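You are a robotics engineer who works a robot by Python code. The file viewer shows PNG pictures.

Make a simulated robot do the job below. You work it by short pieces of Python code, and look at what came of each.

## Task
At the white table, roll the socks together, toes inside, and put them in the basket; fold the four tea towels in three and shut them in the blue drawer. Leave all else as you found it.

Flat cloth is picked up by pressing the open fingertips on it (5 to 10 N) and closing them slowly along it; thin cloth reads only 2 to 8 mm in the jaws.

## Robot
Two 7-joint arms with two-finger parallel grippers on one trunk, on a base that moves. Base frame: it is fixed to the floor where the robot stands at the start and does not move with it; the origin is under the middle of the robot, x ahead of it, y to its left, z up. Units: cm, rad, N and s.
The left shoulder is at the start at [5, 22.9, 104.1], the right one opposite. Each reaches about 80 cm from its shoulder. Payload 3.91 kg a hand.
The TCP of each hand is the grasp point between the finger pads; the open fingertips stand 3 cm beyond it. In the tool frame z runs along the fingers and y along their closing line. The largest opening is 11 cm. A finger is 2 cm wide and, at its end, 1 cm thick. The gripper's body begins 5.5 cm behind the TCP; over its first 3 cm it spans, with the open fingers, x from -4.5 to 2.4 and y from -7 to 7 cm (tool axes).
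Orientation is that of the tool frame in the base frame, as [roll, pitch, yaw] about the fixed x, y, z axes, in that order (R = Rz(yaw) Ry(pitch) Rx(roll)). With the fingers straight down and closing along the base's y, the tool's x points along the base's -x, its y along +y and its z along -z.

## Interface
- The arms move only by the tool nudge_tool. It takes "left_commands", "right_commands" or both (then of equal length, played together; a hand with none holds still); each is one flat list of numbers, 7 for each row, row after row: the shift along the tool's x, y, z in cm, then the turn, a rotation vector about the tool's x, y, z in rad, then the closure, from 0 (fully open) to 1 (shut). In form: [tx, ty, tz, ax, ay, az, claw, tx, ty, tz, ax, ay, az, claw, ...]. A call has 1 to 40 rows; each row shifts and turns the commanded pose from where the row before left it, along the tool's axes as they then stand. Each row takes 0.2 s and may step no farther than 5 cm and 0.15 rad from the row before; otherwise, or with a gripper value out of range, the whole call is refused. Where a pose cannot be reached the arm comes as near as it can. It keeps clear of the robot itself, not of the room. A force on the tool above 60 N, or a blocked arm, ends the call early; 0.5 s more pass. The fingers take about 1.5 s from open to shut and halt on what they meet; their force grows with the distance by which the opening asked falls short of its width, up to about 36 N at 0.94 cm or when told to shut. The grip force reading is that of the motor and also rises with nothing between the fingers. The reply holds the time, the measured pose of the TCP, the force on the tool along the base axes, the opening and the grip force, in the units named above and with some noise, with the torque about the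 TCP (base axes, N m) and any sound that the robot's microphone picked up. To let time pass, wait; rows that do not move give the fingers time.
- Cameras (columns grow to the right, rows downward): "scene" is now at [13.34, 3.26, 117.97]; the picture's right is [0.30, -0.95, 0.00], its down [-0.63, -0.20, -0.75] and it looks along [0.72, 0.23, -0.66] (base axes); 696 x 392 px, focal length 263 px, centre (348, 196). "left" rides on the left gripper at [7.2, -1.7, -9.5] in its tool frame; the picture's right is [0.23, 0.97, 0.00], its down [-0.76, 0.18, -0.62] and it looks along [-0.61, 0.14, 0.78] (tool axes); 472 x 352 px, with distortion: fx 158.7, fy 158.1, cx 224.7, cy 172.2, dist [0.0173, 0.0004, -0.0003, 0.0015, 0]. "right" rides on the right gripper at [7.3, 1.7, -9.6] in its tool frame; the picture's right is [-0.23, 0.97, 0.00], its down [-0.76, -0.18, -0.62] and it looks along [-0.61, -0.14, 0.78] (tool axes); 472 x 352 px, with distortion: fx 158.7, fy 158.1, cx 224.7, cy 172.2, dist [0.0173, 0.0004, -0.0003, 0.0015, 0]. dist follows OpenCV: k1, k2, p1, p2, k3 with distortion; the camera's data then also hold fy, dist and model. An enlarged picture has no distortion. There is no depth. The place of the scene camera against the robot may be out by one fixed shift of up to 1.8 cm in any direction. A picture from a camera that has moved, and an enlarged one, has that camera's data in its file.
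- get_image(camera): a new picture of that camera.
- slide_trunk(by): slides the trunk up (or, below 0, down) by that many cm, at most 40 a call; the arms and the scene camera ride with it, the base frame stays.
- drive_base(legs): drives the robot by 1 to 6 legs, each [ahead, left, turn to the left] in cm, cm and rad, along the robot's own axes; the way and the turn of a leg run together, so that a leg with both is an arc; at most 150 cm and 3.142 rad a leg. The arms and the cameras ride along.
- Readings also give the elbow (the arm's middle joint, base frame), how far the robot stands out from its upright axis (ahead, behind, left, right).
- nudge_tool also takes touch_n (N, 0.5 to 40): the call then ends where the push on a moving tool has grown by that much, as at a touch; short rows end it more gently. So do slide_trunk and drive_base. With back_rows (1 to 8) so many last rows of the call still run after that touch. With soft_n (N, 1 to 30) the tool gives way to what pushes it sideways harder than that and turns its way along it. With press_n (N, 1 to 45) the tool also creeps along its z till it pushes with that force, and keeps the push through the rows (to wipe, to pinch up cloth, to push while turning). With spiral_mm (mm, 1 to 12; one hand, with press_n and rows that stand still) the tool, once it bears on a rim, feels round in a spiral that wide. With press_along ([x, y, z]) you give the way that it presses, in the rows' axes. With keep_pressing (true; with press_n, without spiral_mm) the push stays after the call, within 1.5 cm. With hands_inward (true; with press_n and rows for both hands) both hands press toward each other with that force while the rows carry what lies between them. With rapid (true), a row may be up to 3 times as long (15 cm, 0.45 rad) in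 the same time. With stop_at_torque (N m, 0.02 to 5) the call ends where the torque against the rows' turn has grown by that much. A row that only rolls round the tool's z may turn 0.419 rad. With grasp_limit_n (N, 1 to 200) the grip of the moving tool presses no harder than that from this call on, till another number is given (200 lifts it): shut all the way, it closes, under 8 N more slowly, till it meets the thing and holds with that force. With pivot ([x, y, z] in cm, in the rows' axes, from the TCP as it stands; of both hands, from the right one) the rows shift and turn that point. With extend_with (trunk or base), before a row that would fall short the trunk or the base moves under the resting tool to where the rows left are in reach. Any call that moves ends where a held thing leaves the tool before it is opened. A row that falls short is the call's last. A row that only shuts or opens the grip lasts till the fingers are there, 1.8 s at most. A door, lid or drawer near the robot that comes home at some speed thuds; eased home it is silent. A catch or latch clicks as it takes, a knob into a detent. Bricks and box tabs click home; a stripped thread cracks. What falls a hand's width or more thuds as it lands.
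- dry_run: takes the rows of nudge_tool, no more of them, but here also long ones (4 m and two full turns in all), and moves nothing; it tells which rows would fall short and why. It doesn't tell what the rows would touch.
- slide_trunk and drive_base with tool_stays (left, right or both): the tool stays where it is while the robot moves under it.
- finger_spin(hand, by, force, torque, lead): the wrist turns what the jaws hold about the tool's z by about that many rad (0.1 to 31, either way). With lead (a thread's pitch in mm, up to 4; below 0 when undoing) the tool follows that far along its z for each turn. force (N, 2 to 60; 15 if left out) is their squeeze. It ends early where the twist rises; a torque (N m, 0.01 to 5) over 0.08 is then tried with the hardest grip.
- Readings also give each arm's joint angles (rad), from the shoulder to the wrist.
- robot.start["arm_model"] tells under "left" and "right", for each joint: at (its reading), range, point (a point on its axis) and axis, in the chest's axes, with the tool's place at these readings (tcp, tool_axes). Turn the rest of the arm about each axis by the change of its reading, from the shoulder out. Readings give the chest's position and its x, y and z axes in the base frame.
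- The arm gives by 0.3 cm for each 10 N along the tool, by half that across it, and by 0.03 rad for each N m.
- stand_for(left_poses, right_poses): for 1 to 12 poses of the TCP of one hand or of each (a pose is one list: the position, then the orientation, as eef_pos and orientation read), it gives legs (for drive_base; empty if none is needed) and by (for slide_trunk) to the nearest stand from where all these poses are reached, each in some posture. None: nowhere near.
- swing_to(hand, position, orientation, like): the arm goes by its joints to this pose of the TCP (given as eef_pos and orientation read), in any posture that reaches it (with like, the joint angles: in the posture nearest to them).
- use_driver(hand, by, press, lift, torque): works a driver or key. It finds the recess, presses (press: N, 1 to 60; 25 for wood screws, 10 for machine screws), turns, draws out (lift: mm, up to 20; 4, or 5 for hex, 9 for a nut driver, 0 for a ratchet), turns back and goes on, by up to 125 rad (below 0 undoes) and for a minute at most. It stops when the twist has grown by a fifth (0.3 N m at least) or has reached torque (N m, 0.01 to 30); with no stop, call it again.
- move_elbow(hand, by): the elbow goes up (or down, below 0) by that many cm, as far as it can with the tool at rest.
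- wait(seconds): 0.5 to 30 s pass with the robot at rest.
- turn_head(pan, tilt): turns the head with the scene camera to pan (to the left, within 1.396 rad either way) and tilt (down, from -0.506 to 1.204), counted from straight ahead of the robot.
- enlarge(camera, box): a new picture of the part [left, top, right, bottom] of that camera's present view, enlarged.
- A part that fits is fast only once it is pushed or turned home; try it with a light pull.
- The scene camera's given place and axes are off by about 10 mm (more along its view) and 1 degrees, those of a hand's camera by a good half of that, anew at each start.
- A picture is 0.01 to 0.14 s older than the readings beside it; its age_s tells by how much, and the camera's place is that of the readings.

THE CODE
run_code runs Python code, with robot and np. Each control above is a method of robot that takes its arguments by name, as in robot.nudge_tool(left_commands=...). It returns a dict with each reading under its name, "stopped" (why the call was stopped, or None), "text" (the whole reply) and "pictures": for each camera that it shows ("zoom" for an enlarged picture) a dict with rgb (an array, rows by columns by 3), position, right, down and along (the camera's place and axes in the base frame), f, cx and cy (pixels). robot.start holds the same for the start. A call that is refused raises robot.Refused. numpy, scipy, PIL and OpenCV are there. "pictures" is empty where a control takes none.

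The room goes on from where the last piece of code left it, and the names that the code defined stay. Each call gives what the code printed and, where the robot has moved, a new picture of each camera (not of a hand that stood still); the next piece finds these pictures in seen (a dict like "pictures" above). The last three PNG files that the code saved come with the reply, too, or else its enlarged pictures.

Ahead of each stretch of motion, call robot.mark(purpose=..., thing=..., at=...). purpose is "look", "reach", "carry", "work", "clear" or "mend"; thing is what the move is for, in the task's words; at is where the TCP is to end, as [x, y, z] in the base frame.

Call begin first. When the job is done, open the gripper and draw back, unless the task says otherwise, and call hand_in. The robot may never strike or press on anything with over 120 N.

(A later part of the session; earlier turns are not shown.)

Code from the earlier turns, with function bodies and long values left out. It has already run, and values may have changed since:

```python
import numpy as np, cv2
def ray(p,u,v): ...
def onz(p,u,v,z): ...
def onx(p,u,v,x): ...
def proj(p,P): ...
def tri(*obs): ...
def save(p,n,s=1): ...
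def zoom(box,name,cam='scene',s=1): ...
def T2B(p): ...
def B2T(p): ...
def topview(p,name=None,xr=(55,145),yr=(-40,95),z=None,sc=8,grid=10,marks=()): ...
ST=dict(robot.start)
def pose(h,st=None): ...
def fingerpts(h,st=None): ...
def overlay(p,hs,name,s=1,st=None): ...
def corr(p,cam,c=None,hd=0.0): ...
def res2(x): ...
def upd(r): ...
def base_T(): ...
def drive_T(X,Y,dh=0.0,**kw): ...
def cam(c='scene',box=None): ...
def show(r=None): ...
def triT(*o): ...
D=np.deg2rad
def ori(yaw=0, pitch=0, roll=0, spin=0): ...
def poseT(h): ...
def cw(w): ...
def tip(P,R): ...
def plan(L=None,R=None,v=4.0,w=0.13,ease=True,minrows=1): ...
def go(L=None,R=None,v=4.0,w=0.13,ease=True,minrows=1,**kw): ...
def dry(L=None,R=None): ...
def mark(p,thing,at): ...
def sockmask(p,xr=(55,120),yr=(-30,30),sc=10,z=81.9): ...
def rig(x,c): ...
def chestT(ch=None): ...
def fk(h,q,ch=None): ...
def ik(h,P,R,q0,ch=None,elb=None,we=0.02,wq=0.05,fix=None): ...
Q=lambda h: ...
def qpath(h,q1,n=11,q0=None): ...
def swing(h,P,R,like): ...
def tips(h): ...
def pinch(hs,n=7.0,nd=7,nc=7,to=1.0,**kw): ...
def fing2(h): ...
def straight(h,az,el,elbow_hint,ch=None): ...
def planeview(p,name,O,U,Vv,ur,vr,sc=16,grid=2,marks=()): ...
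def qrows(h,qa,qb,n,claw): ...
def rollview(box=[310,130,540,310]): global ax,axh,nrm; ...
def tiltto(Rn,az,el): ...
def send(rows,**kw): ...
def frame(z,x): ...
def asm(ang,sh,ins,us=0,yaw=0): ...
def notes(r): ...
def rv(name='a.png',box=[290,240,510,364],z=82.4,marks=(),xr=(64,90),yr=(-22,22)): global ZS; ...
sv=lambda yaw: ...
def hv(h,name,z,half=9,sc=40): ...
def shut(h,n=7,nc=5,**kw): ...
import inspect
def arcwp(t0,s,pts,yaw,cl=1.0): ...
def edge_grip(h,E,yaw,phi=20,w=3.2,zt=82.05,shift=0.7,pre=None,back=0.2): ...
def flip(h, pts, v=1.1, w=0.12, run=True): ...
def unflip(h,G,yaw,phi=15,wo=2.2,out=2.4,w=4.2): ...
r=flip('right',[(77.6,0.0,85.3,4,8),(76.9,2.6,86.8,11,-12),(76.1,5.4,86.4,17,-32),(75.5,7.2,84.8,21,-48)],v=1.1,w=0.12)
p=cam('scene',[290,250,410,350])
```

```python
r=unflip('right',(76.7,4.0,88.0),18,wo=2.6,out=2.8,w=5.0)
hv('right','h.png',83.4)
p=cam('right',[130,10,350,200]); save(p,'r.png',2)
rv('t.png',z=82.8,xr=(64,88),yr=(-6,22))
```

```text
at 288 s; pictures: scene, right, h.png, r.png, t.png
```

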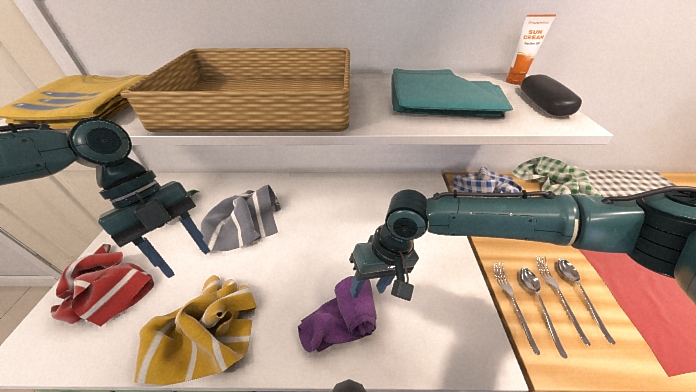

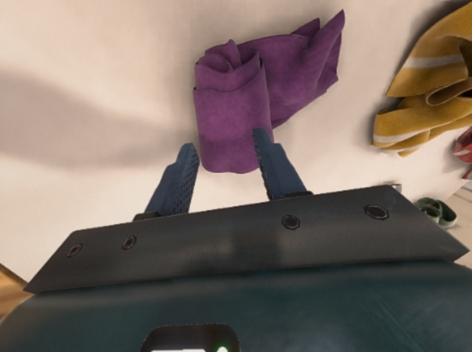

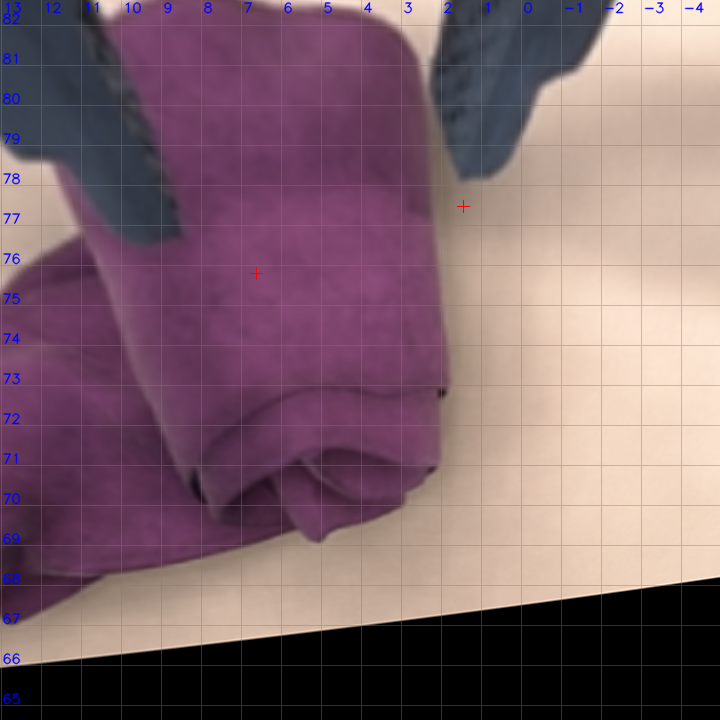

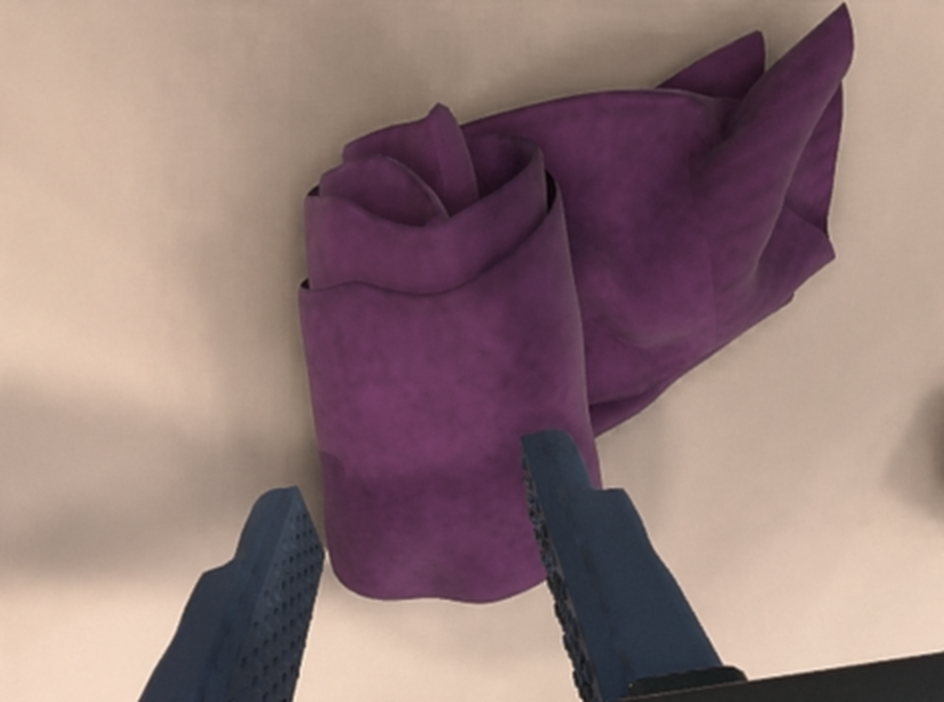

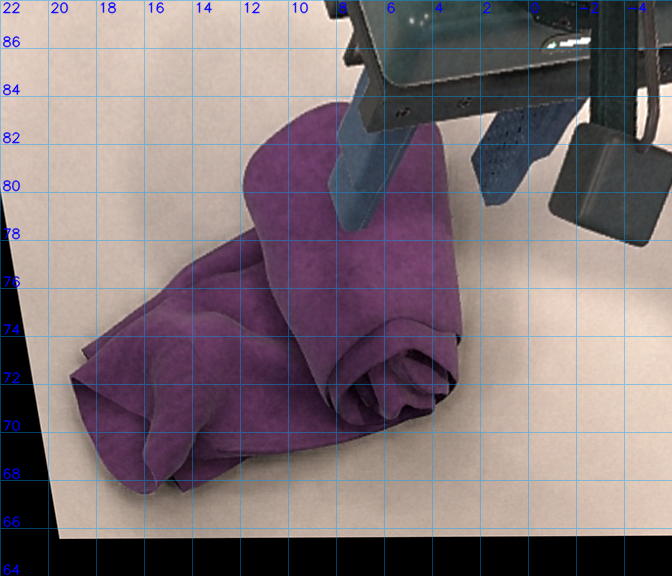

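```python
pts=[(76.4,4.5,85.6,14,8),(75.7,6.0,87.2,20,-12),(74.7,9.0,86.8,25,-30),(73.9,11.2,85.0,27,-44)]
flip('right',pts,run=False)
r=edge_grip('right',(76.6,2.2),11,phi=16,w=5.2,shift=1.0)
show(r); print(tips('right'))
p=cam('right',[130,10,350,200]); save(p,'r.png',2)
p=cam('scene',[290,250,410,360]); save(p,'s.png',1)
```

```text
every row is in reach
down [76.13  4.48 83.06] None
left T [ 76.72  37.05 102.67] z [-0.27 -0.33 -0.91] x [ 0.59  0.69 -0.42] w 5.04 g 0.0 F [-0.5 -0.4 -0.3] 
   q [ 1.85  1.12 -2.07  1.76  2.09 -1.38 -1.78] elb [ 56.69  58.03 127.31]
right T [76.23  4.56 86.02] z [-0.05  0.27 -0.96] x [-0.98 -0.18 -0.  ] w 1.2 g 34.6 F [-0.1  -1.31  7.8 ] 
   q [ 1.21  0.49 -1.76  1.72  1.32 -1.02  1.08] elb [ 68.48 -27.82 113.7 ]
t 291.2 base (array([36.77,  8.05]), -0.001630448762846154) chest 124.08
[76.08  5.38 83.14]
at 291 s; pictures: scene, right, r.png, s.png
```

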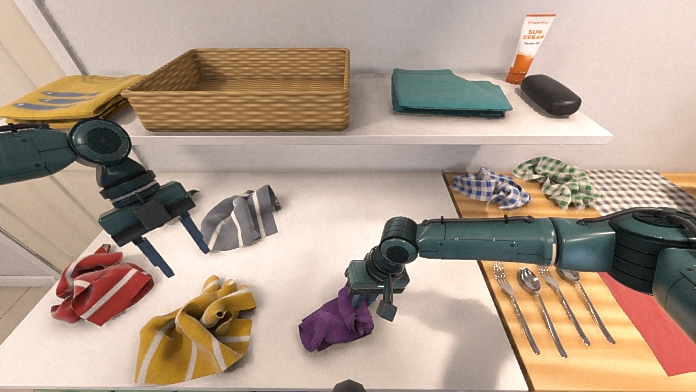

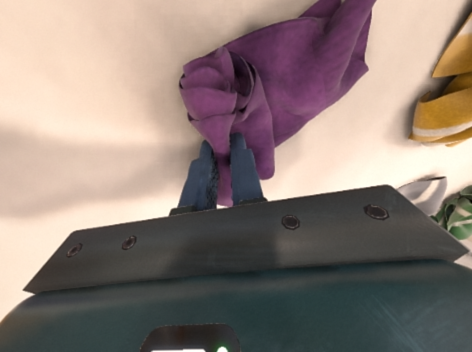

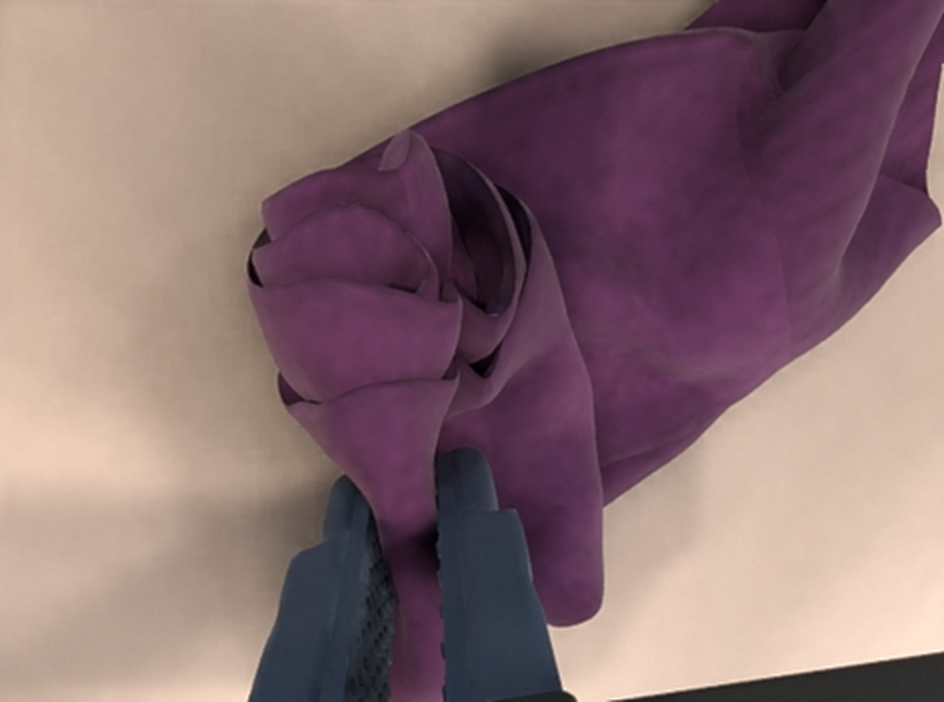

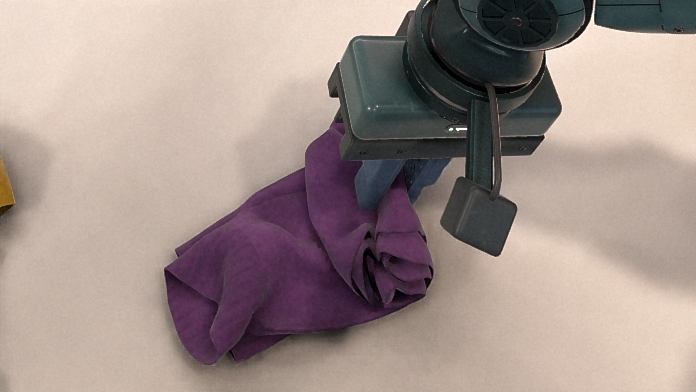

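```python
pts=[(76.7,4.0,85.2,15,8),(76.1,5.4,87.0,20,-10),(74.9,8.2,86.7,25,-30),(73.8,10.5,85.0,27,-46)]
r=flip('right',pts,v=1.1,w=0.12)
print(tips('right'))
p=cam('right'); save(p,'r.png',2)
p=cam('scene',[290,250,410,360]); save(p,'s.png',1)
```

```text
every row is in reach
[73.75 10.51 84.59]
at 295 s; pictures: scene, right, r.png, s.png
```

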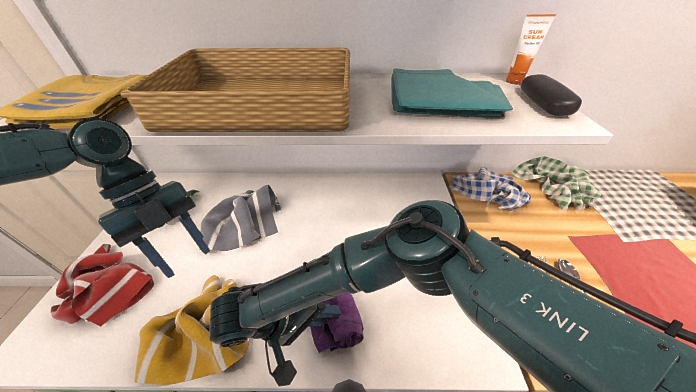

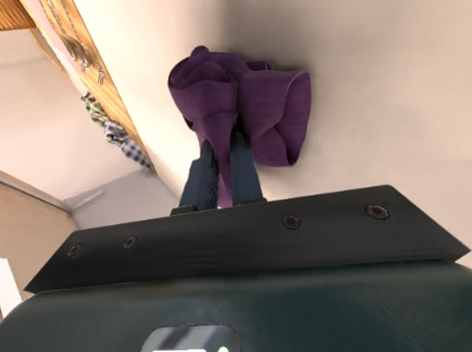

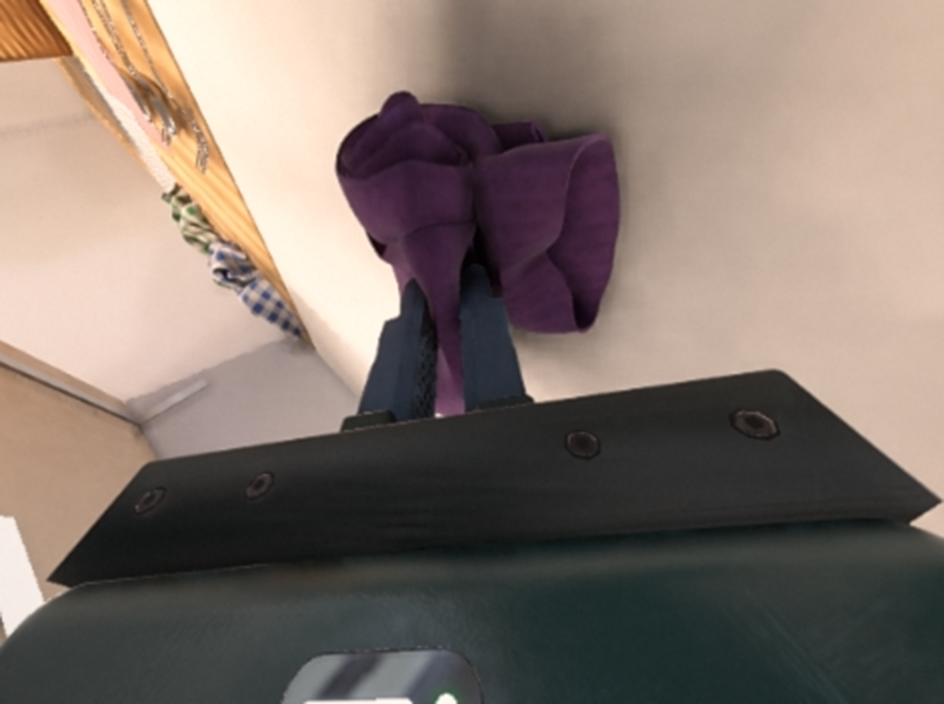

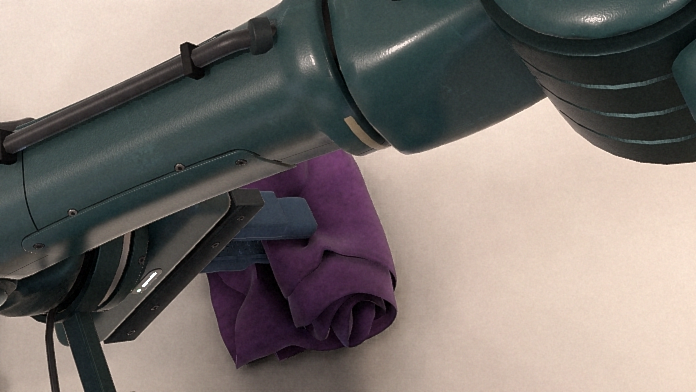

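```python
r=unflip('right',(75.3,7.6,89.0),25,phi=10,wo=2.7,out=2.8,w=6.0)
hv('right','h.png',83.4)
p=cam('right',[130,10,350,200]); save(p,'r.png',2)
rv('t.png',z=82.8,xr=(64,88),yr=(-4,22))
```

```text
at 299 s; pictures: scene, right, h.png, r.png, t.png
```

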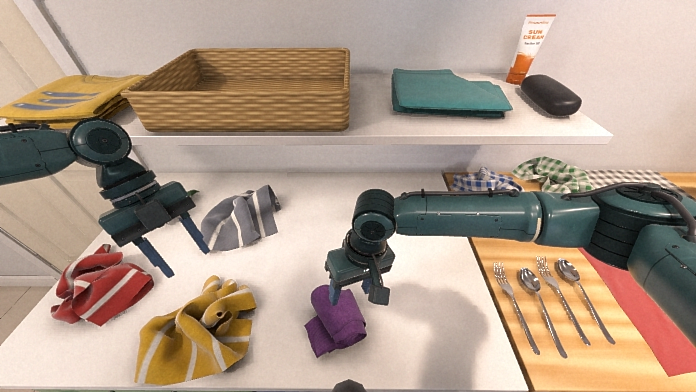

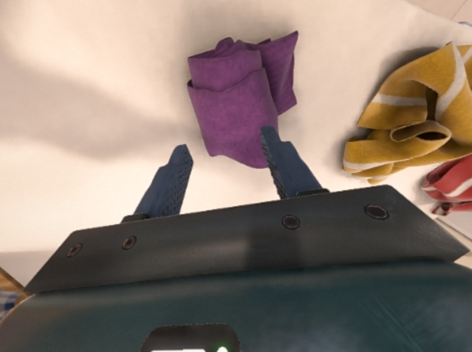

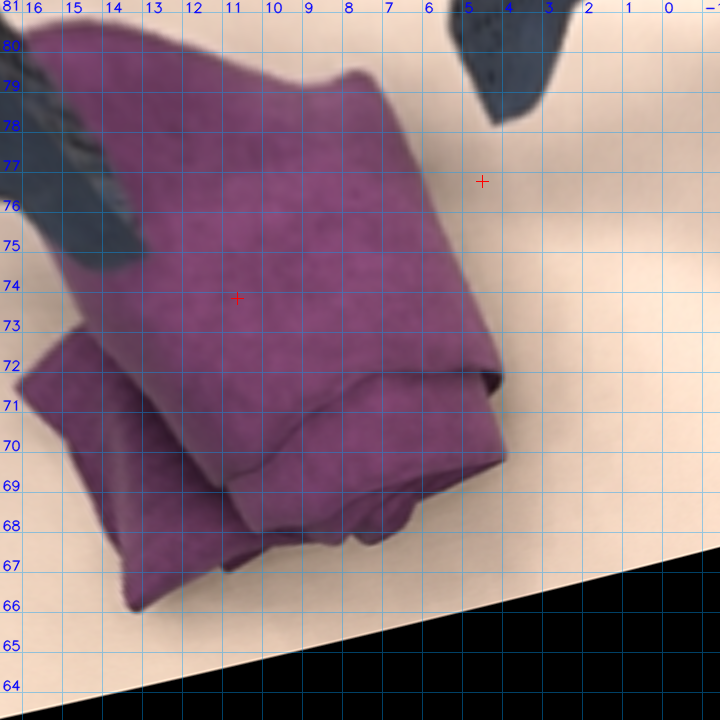

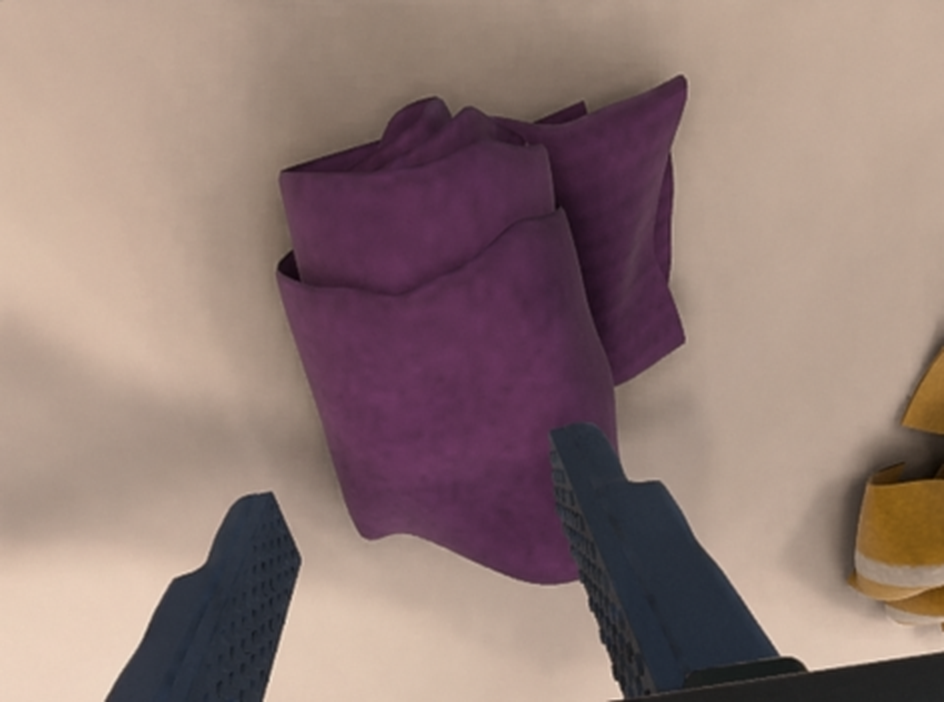

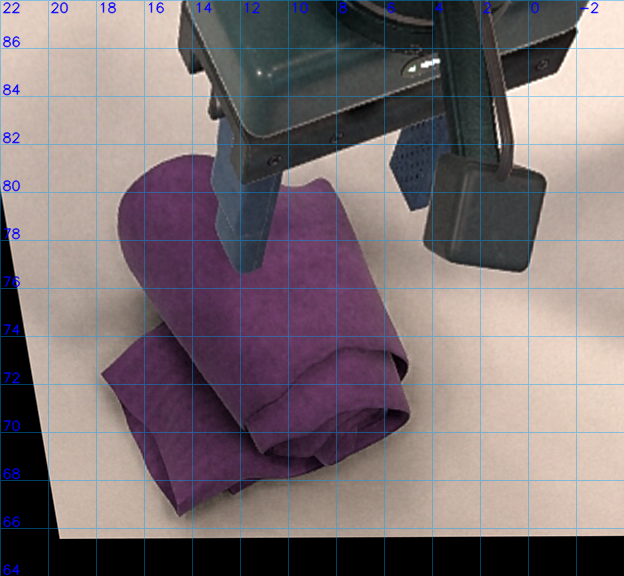

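```python
Rg=ori(27,0,0)
av=np.array([np.cos(D(27)),np.sin(D(27)),0]); s27=np.array([-np.sin(D(27)),np.cos(D(27)),0])
C=av*69.3+s27*(-24.25); C[2]=82.3
print(C)
mark('reach','socks',tip(C,Rg))
r=go(R=[(tip(C+[0,0,4.5],Rg),Rg,0.0),(tip(C,Rg),Rg,0.0)],v=1.2,w=0.1)
print(tips('right'),r['stopped'])
p=cam('right'); save(p,'r0.png',2)
show(r)
```

```text
[72.76  9.85 82.3 ]
[72.7   9.84 82.18] None
left T [ 76.74  37.06 102.67] z [-0.27 -0.33 -0.91] x [ 0.59  0.69 -0.42] w 5.04 g 0.1 F [-0.68 -0.25 -0.3 ] 
   q [ 1.85  1.12 -2.07  1.76  2.09 -1.38 -1.78] elb [ 56.68  58.03 127.4 ]
right T [72.73  9.84 85.18] z [-0.01 -0.   -1.  ] x [-0.89 -0.45  0.01] w 10.99 g 0.1 F [0.24 0.15 1.9 ] 
   q [ 1.22  0.18 -1.83  1.65  1.2  -1.29  1.1 ] elb [ 70.99 -18.75 113.09]
t 301.4 base (array([36.78,  8.05]), -0.001630448762846154) chest 124.11
at 301 s; pictures: scene, right, r0.png
```

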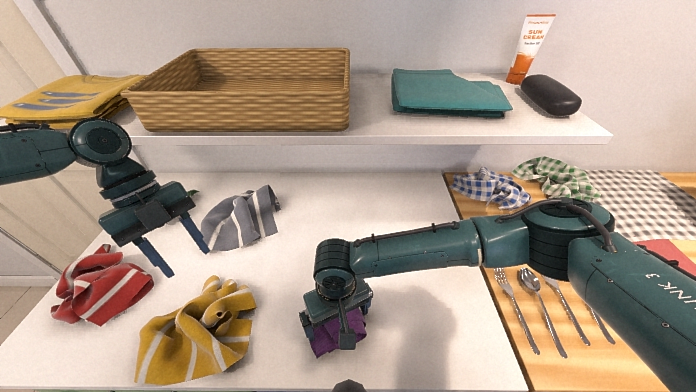

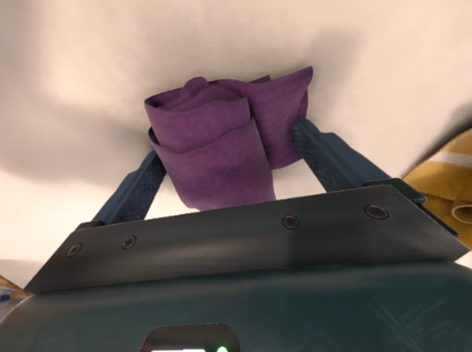

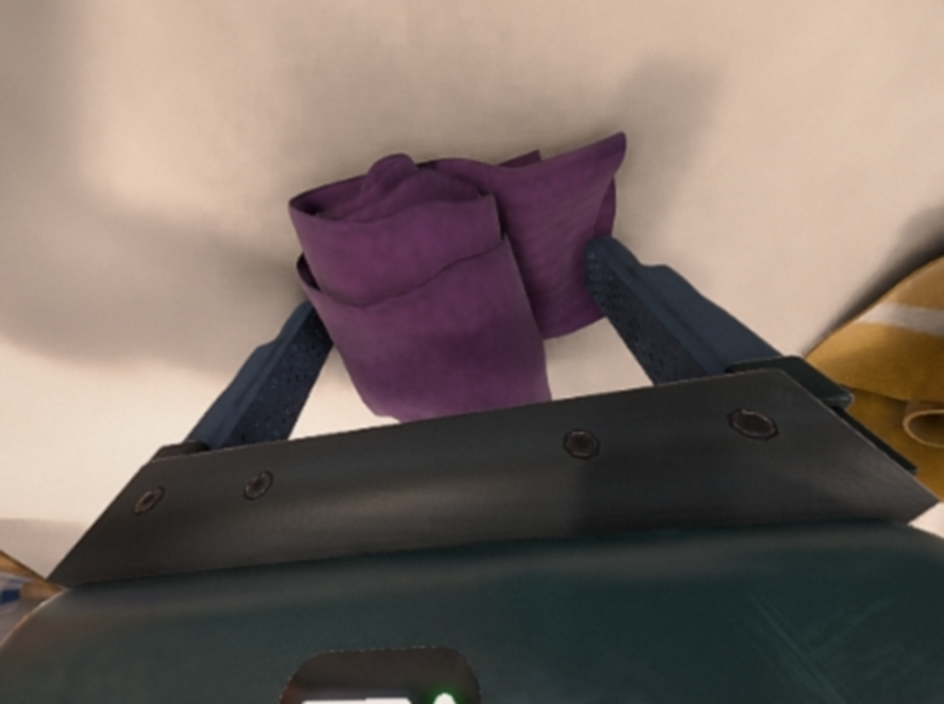

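```python
C2=C+s27*0.8+np.array([0,0,0.1])
mark('work','socks',tip(C2,Rg))
r=go(R=[(tip(C2,Rg),Rg,1.0)],minrows=9,ease=False,grasp_limit_n=18)
print(r['stopped'],tips('right'))
show(r)
p=cam('right'); save(p,'r0.png',2)
p=cam('scene',[280,270,400,380]); save(p,'s.png',1)
```

```text
None [72.36 10.57 82.38]
left T [ 76.75  37.05 102.66] z [-0.27 -0.33 -0.91] x [ 0.59  0.69 -0.42] w 5.04 g 0.2 F [-0.68 -0.25 -0.4 ] 
   q [ 1.85  1.12 -2.07  1.76  2.09 -1.38 -1.78] elb [ 56.68  58.03 127.4 ]
right T [72.35 10.57 85.38] z [ 0. -0. -1.] x [-0.89 -0.46 -0.  ] w 5.62 g 0.1 F [-0.1   0.02  1.7 ] 
   q [ 1.22  0.17 -1.83  1.66  1.19 -1.3   1.12] elb [ 71.03 -18.15 113.1 ]
t 303.7 base (array([36.78,  8.05]), -0.001630448762846154) chest 124.11
at 304 s; pictures: scene, right, r0.png, s.png
```

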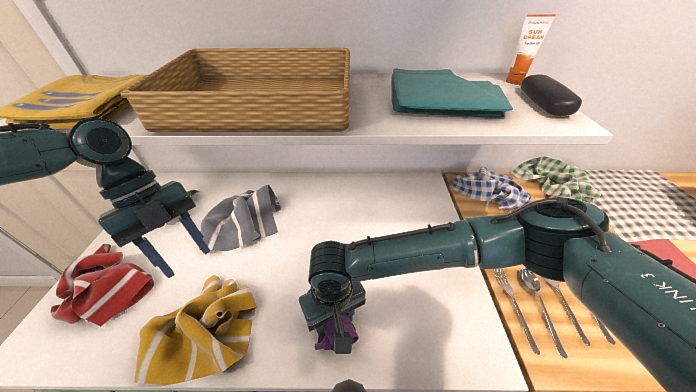

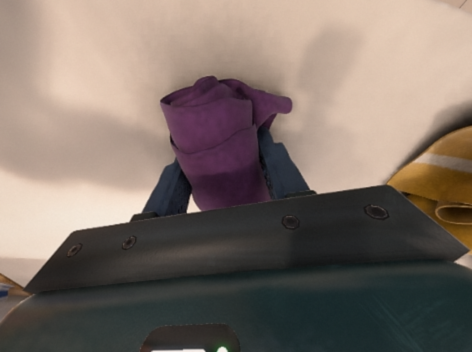

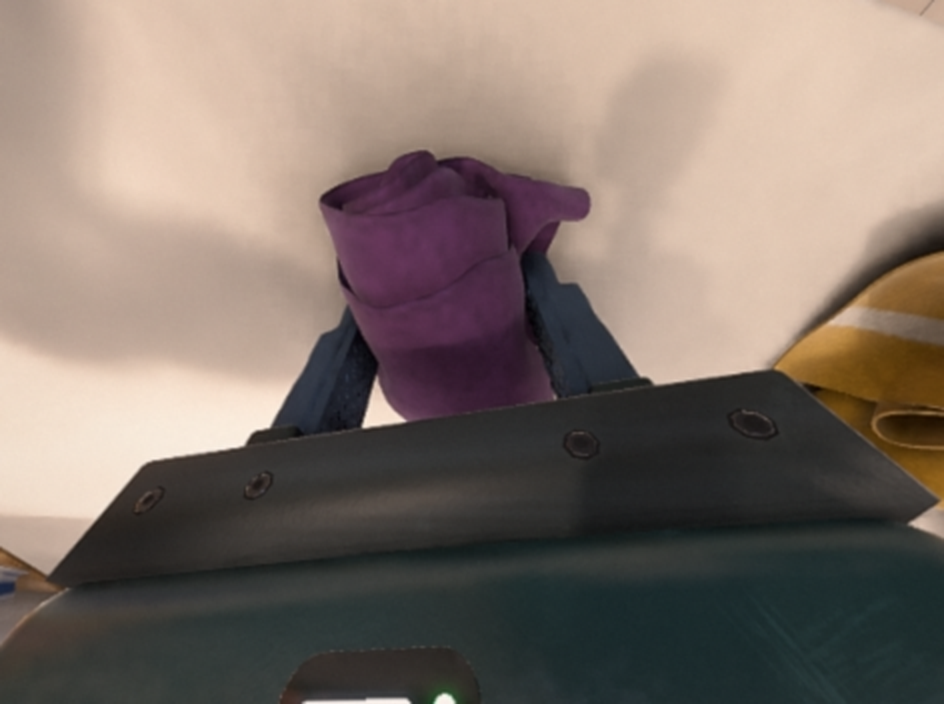

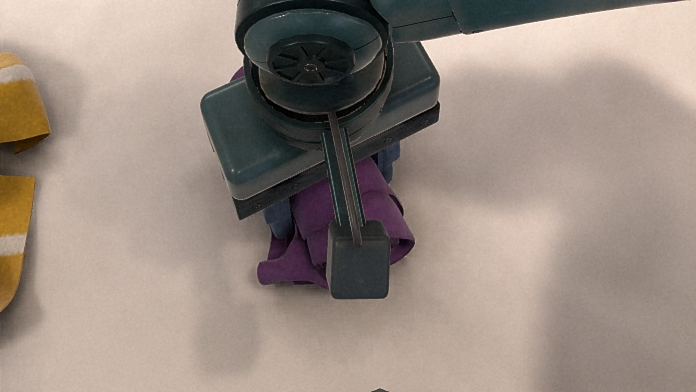

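```python
r=robot.nudge_tool(right_commands=[0,0,0,0,0,0,1.0]*4); upd(r)
print(r['stopped'],tips('right'))
show(r)
p=cam('right'); save(p,'r0.png',2)
p=cam('scene',[280,270,400,380]); save(p,'s.png',1)
```

```text
None [72.28 10.61 82.48]
left T [ 76.73  37.06 102.67] z [-0.27 -0.33 -0.91] x [ 0.59  0.69 -0.42] w 5.04 g 0.1 F [-0.58 -0.28 -0.3 ] 
   q [ 1.85  1.12 -2.07  1.76  2.09 -1.38 -1.78] elb [ 56.68  58.03 127.4 ]
right T [72.27 10.6  85.48] z [ 0.  0. -1.] x [-0.89 -0.46 -0.  ] w 2.16 g 13.1 F [-0.25  0.26  3.5 ] 
   q [ 1.22  0.17 -1.83  1.66  1.18 -1.3   1.12] elb [ 71.01 -18.24 113.11]
t 305.6 base (array([36.78,  8.05]), -0.001630448762846154) chest 124.11
at 306 s; pictures: scene, right, r0.png, s.png
```

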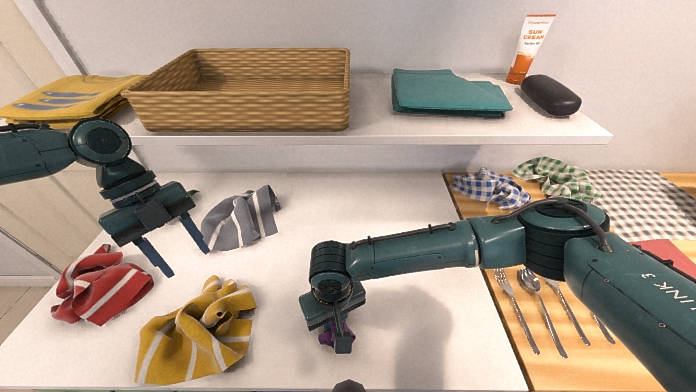

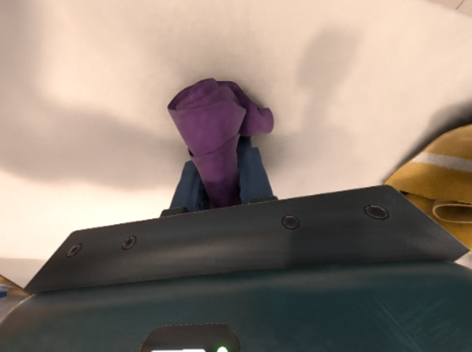

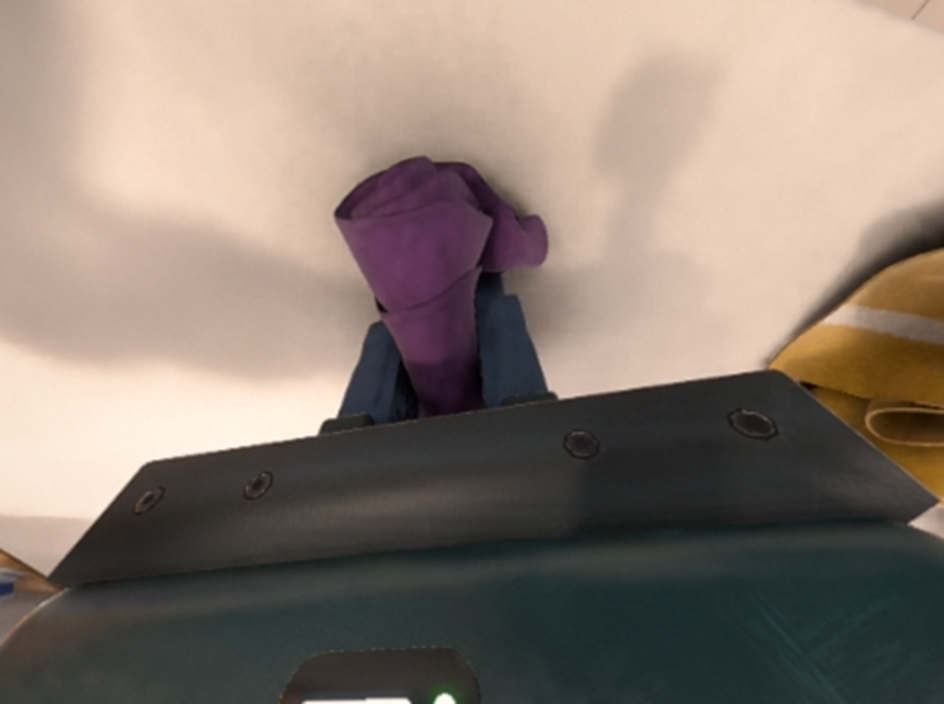

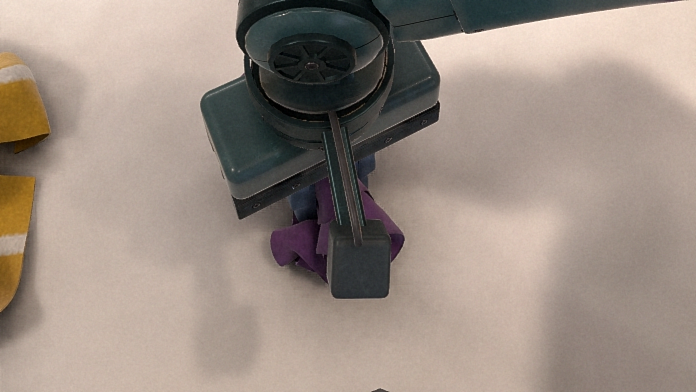

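```python
dlt=np.array([2.0,28.0,4.0])
R1=ori(45,0,-5); R2=ori(80,0,-27)
A=np.array([73,2,100.]); B=np.array([82,25,126.])-dlt; Cc=np.array([103,27,127.5])-dlt; Dd=np.array([106.5,27,117.5])-dlt
wp=[(tip(np.array([72.3,9.5,90.]),Rg),Rg,1.0),(tip(A,R1),R1,1.0),(tip(B,R2),R2,1.0),(tip(Cc,R2),R2,1.0),(tip(Dd,R2),R2,1.0)]
d=dry(R=wp); print(d['text'])
print(ST.keys())
```

```text
every row is in reach
every row is in reach
dict_keys(['stopped', 'text', 'time', 'left_eef_pos', 'left_orientation', 'left_ft_force', 'left_torque', 'left_width', 'left_grasp_force', 'left_joint angles', 'left_elbow', 'right_eef_pos', 'right_orientation', 'right_ft_force', 'right_torque', 'right_width', 'right_grasp_force', 'right_joint angles', 'right_elbow', 'trunk travel left (down, up)', 'robot x, y, heading', 'stands out', 'chest position', 'chest axes', 'head pan, tilt', 'pictures', 'arm_model', "left joints allow a turn about the tool's z of", "right joints allow a turn about the tool's z of", 'left_mean force', 'right_mean force', 'right hand out of reach, approached as far as the arm can', 'stopped in row 4 (left hand)'])
at 307 s; pictures: scene
```

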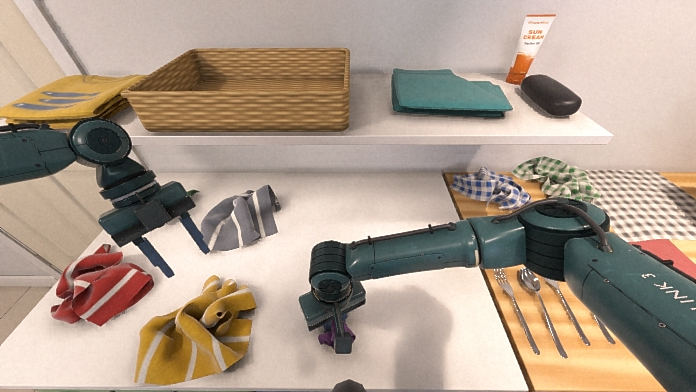

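```python
B0=np.array([80,-3,121.])
wp=[(tip(np.array([72.3,9.5,89.]),Rg),Rg,1.0),(tip(A,R1),R1,1.0),(tip(B0,R2),R2,1.0)]
d=dry(R=wp)
mark('carry','socks',tip(B0,R2)+dlt)
r=go(R=wp,v=3.0,w=0.12)
print(r['stopped'],ST['right_width'])
p=cam('right'); save(p,'r0.png',2)
if not r['stopped']:
    r=drive_T(38.8,36.0); print(r['stopped'],base_T())
    r=robot.slide_trunk(by=4.0); upd(r); show(r)
p=cam('right'); save(p,'r1.png',2)
p=cam('scene'); save(p,'s.png',2)
```

```text
every row is in reach
None 1.92
None (array([38.98, 36.28]), 0.0033695512371538505)
left T [ 78.66  65.5  106.61] z [-0.27 -0.33 -0.91] x [ 0.59  0.69 -0.42] w 5.04 g 0.0 F [-0.5 -0.4 -0.4] 
   q [ 1.85  1.12 -2.07  1.76  2.09 -1.37 -1.78] elb [ 58.61  86.34 131.4 ]
right T [ 80.74  25.73 127.55] z [ 0.45 -0.08 -0.89] x [-0.17 -0.98  0.  ] w 1.92 g 15.2 F [-0.15  0.24  0.5 ] 
   q [ 1.96  0.58 -1.42  2.04  1.55 -1.78  0.04] elb [ 68.95  -1.93 138.7 ]
t 314.7 base (array([38.97, 36.25]), 0.0033695512371538505) chest 128.12
at 315 s; pictures: scene, right, left, r0.png, r1.png, s.png
```

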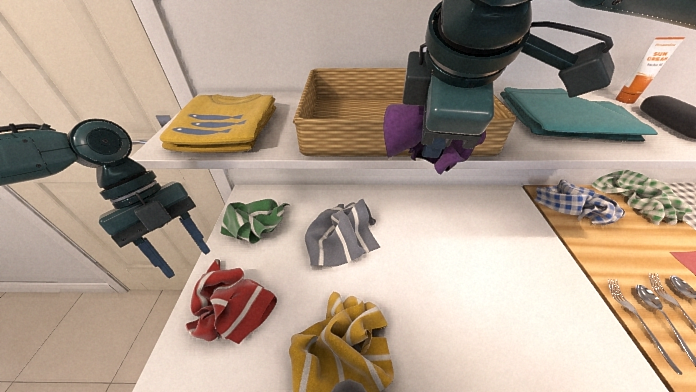

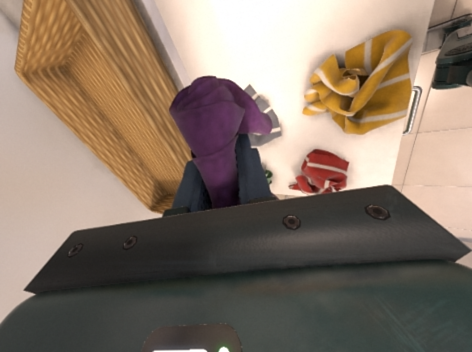

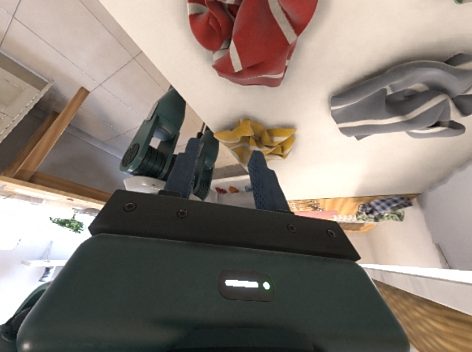

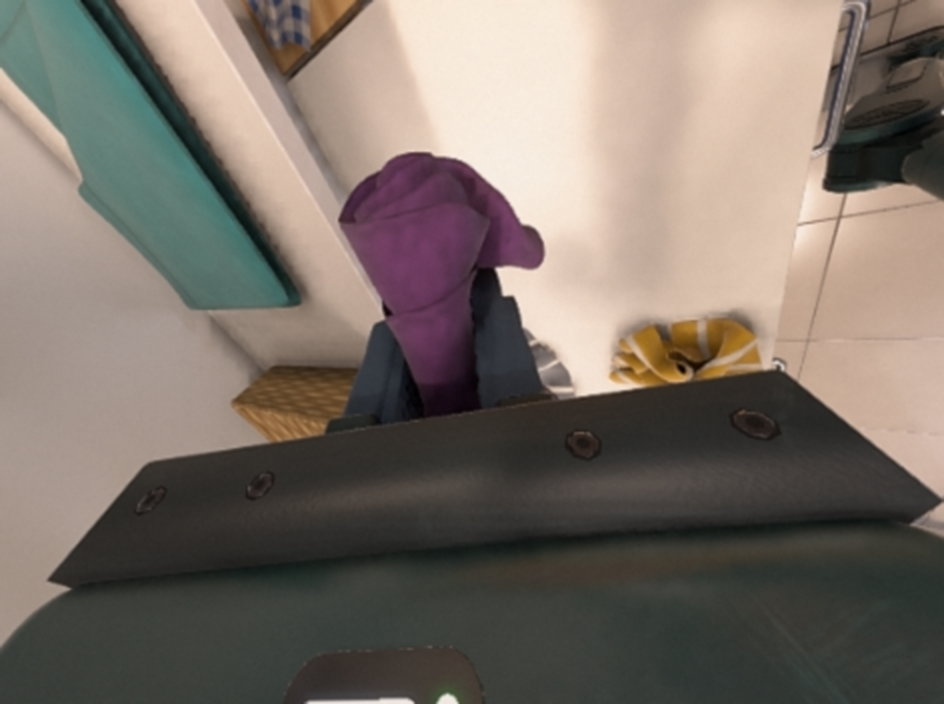

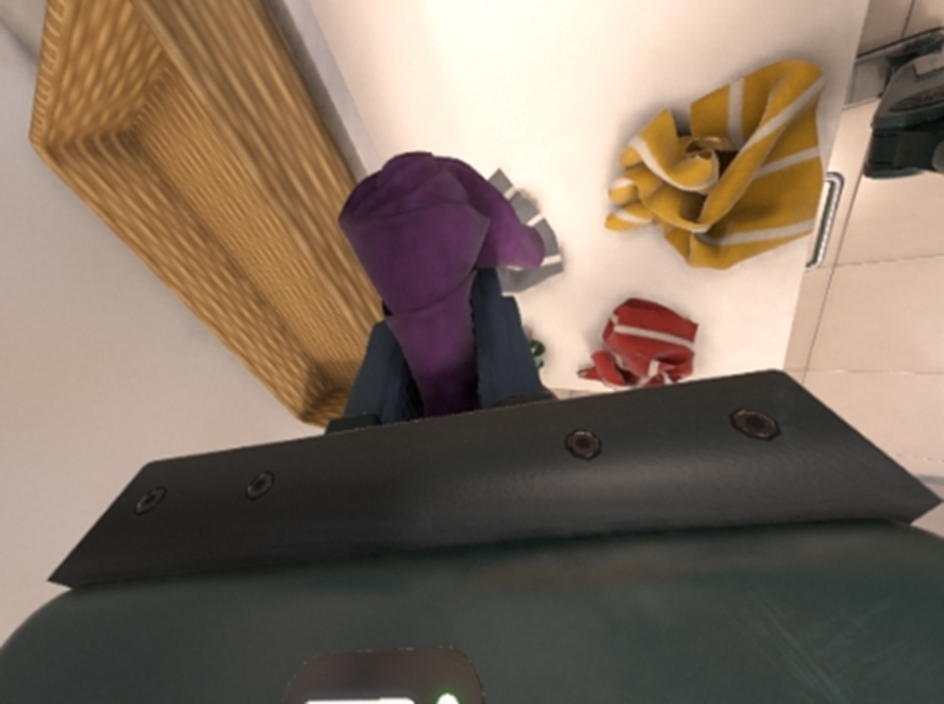

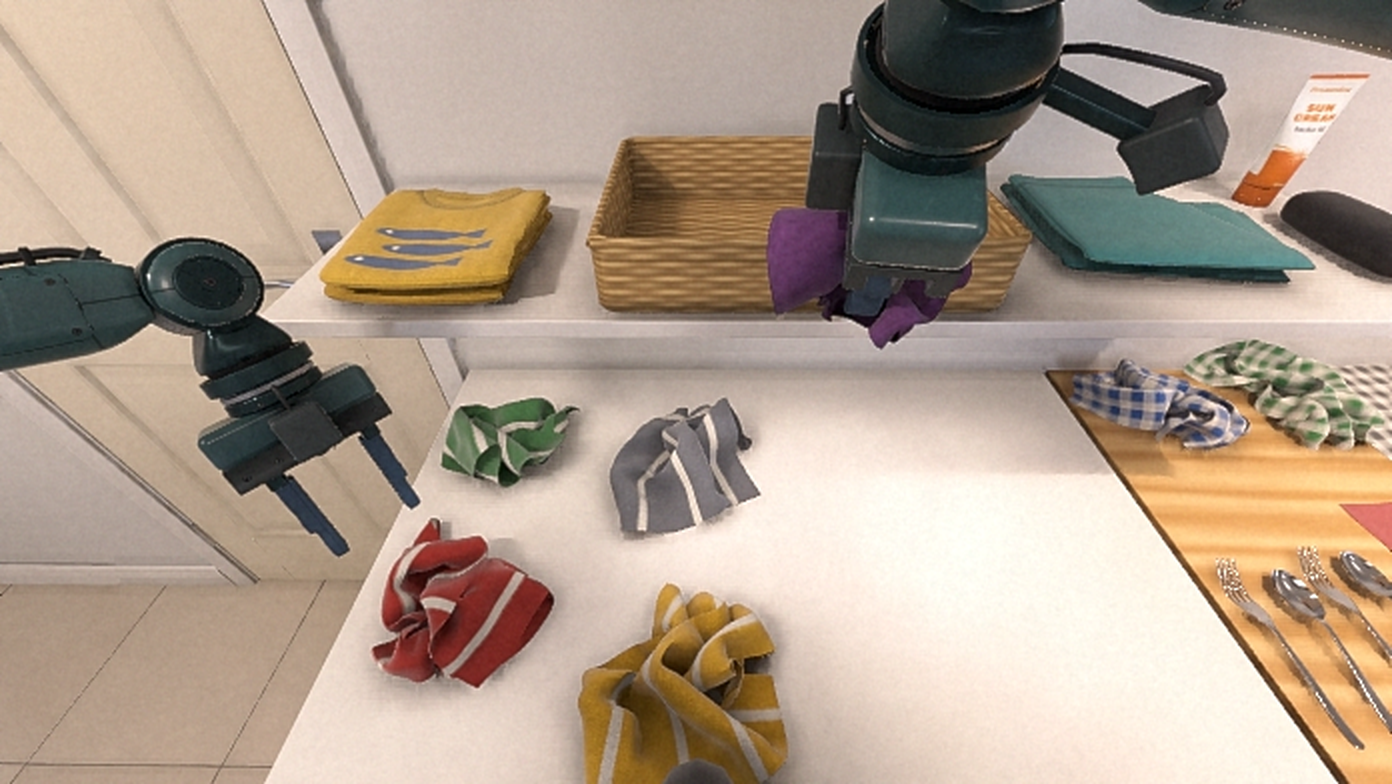

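```python
ps=cam('scene'); pr=cam('right')
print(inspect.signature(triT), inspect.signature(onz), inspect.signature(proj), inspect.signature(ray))
try:
    print(triT(ps,(313,69),pr,(152,211)))
except Exception as e: print(e)
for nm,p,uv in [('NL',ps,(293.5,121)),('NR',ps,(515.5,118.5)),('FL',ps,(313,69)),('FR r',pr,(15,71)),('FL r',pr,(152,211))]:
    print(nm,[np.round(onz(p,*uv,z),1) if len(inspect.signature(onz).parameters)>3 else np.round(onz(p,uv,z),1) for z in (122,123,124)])
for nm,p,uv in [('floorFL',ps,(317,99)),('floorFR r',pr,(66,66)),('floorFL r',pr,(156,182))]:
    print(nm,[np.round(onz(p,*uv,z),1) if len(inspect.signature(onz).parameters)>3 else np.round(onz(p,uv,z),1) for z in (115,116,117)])
TW0={n:cam('scene',b) for n,b in dict(green=[200,180,310,250],grey=[285,190,395,275],red=[160,250,300,350],yellow=[260,285,420,392]).items()}
TWr=cam('right',[290,20,430,150]); save(TWr,'r.png',2)
```

```text
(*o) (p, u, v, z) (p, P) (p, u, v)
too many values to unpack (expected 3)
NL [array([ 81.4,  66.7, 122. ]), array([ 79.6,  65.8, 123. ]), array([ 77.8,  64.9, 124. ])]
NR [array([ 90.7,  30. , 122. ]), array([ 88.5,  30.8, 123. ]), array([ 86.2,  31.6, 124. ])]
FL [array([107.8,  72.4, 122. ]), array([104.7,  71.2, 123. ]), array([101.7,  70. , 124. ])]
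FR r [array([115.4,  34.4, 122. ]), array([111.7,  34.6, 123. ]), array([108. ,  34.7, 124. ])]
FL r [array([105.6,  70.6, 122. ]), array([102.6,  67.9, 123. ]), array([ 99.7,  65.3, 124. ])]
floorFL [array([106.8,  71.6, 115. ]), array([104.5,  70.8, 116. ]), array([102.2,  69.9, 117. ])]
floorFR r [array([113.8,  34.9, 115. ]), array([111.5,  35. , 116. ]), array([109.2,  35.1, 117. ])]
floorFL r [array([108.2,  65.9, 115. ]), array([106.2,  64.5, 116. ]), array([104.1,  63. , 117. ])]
at 315 s; pictures: r.png
```

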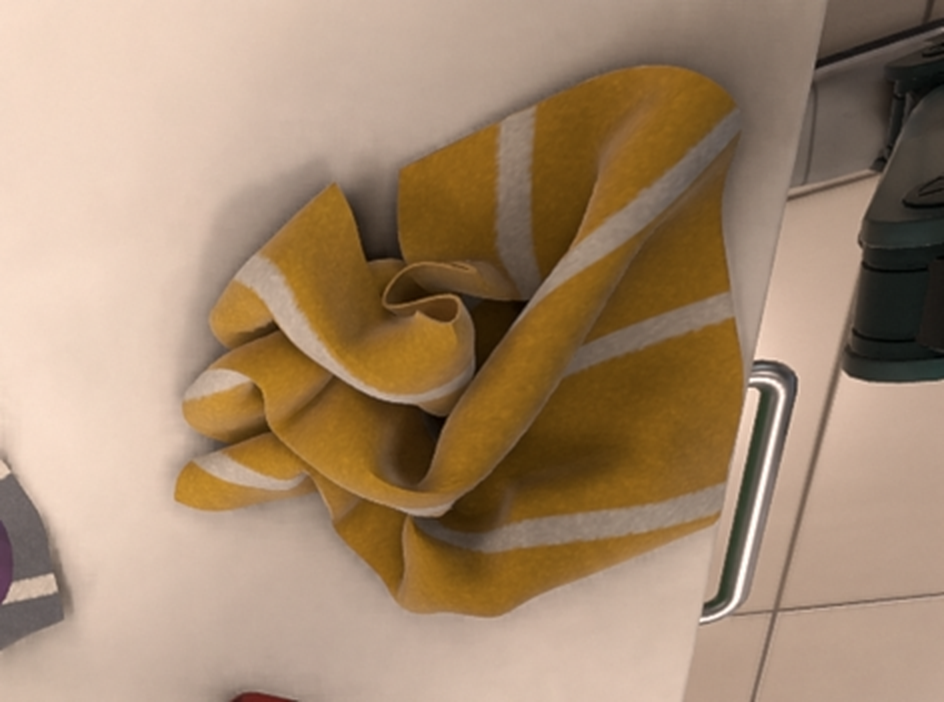

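```python
def oz(p,u,v,z): return np.round(B2T(onz(p,u,v,z)),1)
print(triT((ps,313,69),(pr,152,211)))
for nm,p,uv in [('NL',ps,(293.5,121)),('NR',ps,(515.5,118.5)),('FL',ps,(313,69)),('FR r',pr,(15,71)),('FL r',pr,(152,211))]:
    print(nm,[oz(p,*uv,z) for z in (122,123,124)])
for nm,p,uv in [('floorFL',ps,(317,99)),('floorFR r',pr,(66,66)),('floorFL r',pr,(156,182))]:
    print(nm,[oz(p,*uv,z) for z in (115,116,117)])
print('near rim r',[oz(pr,75,0,z) for z in (122,123)],[oz(pr,180,160,z) for z in (122,123)])
```

```text
(array([121.38,  45.98, 121.64]), array([0.35, 0.35]))
NL [array([ 94.4,  46.4, 122. ]), array([ 92.5,  45.9, 123. ]), array([ 90.5,  45.5, 124. ])]
NR [array([ 95.2,   8.5, 122. ]), array([ 93.2,   9.9, 123. ]), array([ 91.2,  11.2, 124. ])]
FL [array([121.4,  46. , 122. ]), array([118.2,  45.5, 123. ]), array([114.9,  45.1, 124. ])]
FR r [array([120.2,   7.2, 122. ]), array([116.6,   8.2, 123. ]), array([113. ,   9.3, 124. ])]
FL r [array([118.9,  44.7, 122. ]), array([115.4,  42.8, 123. ]), array([111.9,  40.9, 124. ])]
floorFL [array([120.3,  45.5, 115. ]), array([117.9,  45.2, 116. ]), array([115.5,  44.8, 117. ])]
floorFR r [array([118.8,   8.1, 115. ]), array([116.5,   8.7, 116. ]), array([114.3,   9.3, 117. ])]
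floorFL r [array([120.4,  39.6, 115. ]), array([118.1,  38.6, 116. ]), array([115.7,  37.6, 117. ])]
near rim r [array([ 93.2,  10.7, 122. ]), array([ 91.7,  11.5, 123. ])] [array([ 92.9,  28.1, 122. ]), array([ 91.5,  27.5, 123. ])]
at 315 s; pictures: none, as the robot has not moved
```

```python
R2=ori(80,0,-30)
wp=[(tip(np.array([92,26.5,127.5]),R2),R2,1.0),(tip(np.array([104.5,27,126.5]),R2),R2,1.0),(tip(np.array([107.5,27,120.5]),R2),R2,1.0)]
d=dry(R=wp+[(tip(np.array([107.0,27,117]),R2),R2,1.0)])
if 'every row' in d['text']:
    mark('carry','socks',tip(np.array([107.0,27,117.3]),R2))
    r=go(R=wp,v=2.5); print(r['stopped'])
    r=go(R=[(tip(np.array([107.0,27,117.3]),R2),R2,1.0)],v=0.6,touch_n=3); print(r['stopped'],tips('right'))
    show(r)
    p=cam('right'); save(p,'r1.png',2)
    p=cam('scene',[300,20,520,160]); save(p,'s.png',2)
```

```text
every row is in reach
None
None [107.08  26.99 117.36]
left T [ 78.66  65.51 106.65] z [-0.27 -0.33 -0.91] x [ 0.59  0.69 -0.42] w 5.04 g 0.0 F [-0.62 -0.47 -0.4 ] 
   q [ 1.85  1.12 -2.07  1.76  2.09 -1.37 -1.78] elb [ 58.6   86.33 131.51]
right T [105.59  27.25 119.95] z [ 0.5  -0.09 -0.86] x [-0.17 -0.98 -0.  ] w 1.92 g 15.3 F [-0.25  0.26  0.7 ] 
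   q [ 1.73  0.23 -1.58  1.04  1.25 -1.38 -0.56] elb [ 74.47   8.37 133.09]
t 320.1 base (array([38.97, 36.25]), 0.0033695512371538505) chest 128.19
at 320 s; pictures: scene, right, r1.png, s.png
```

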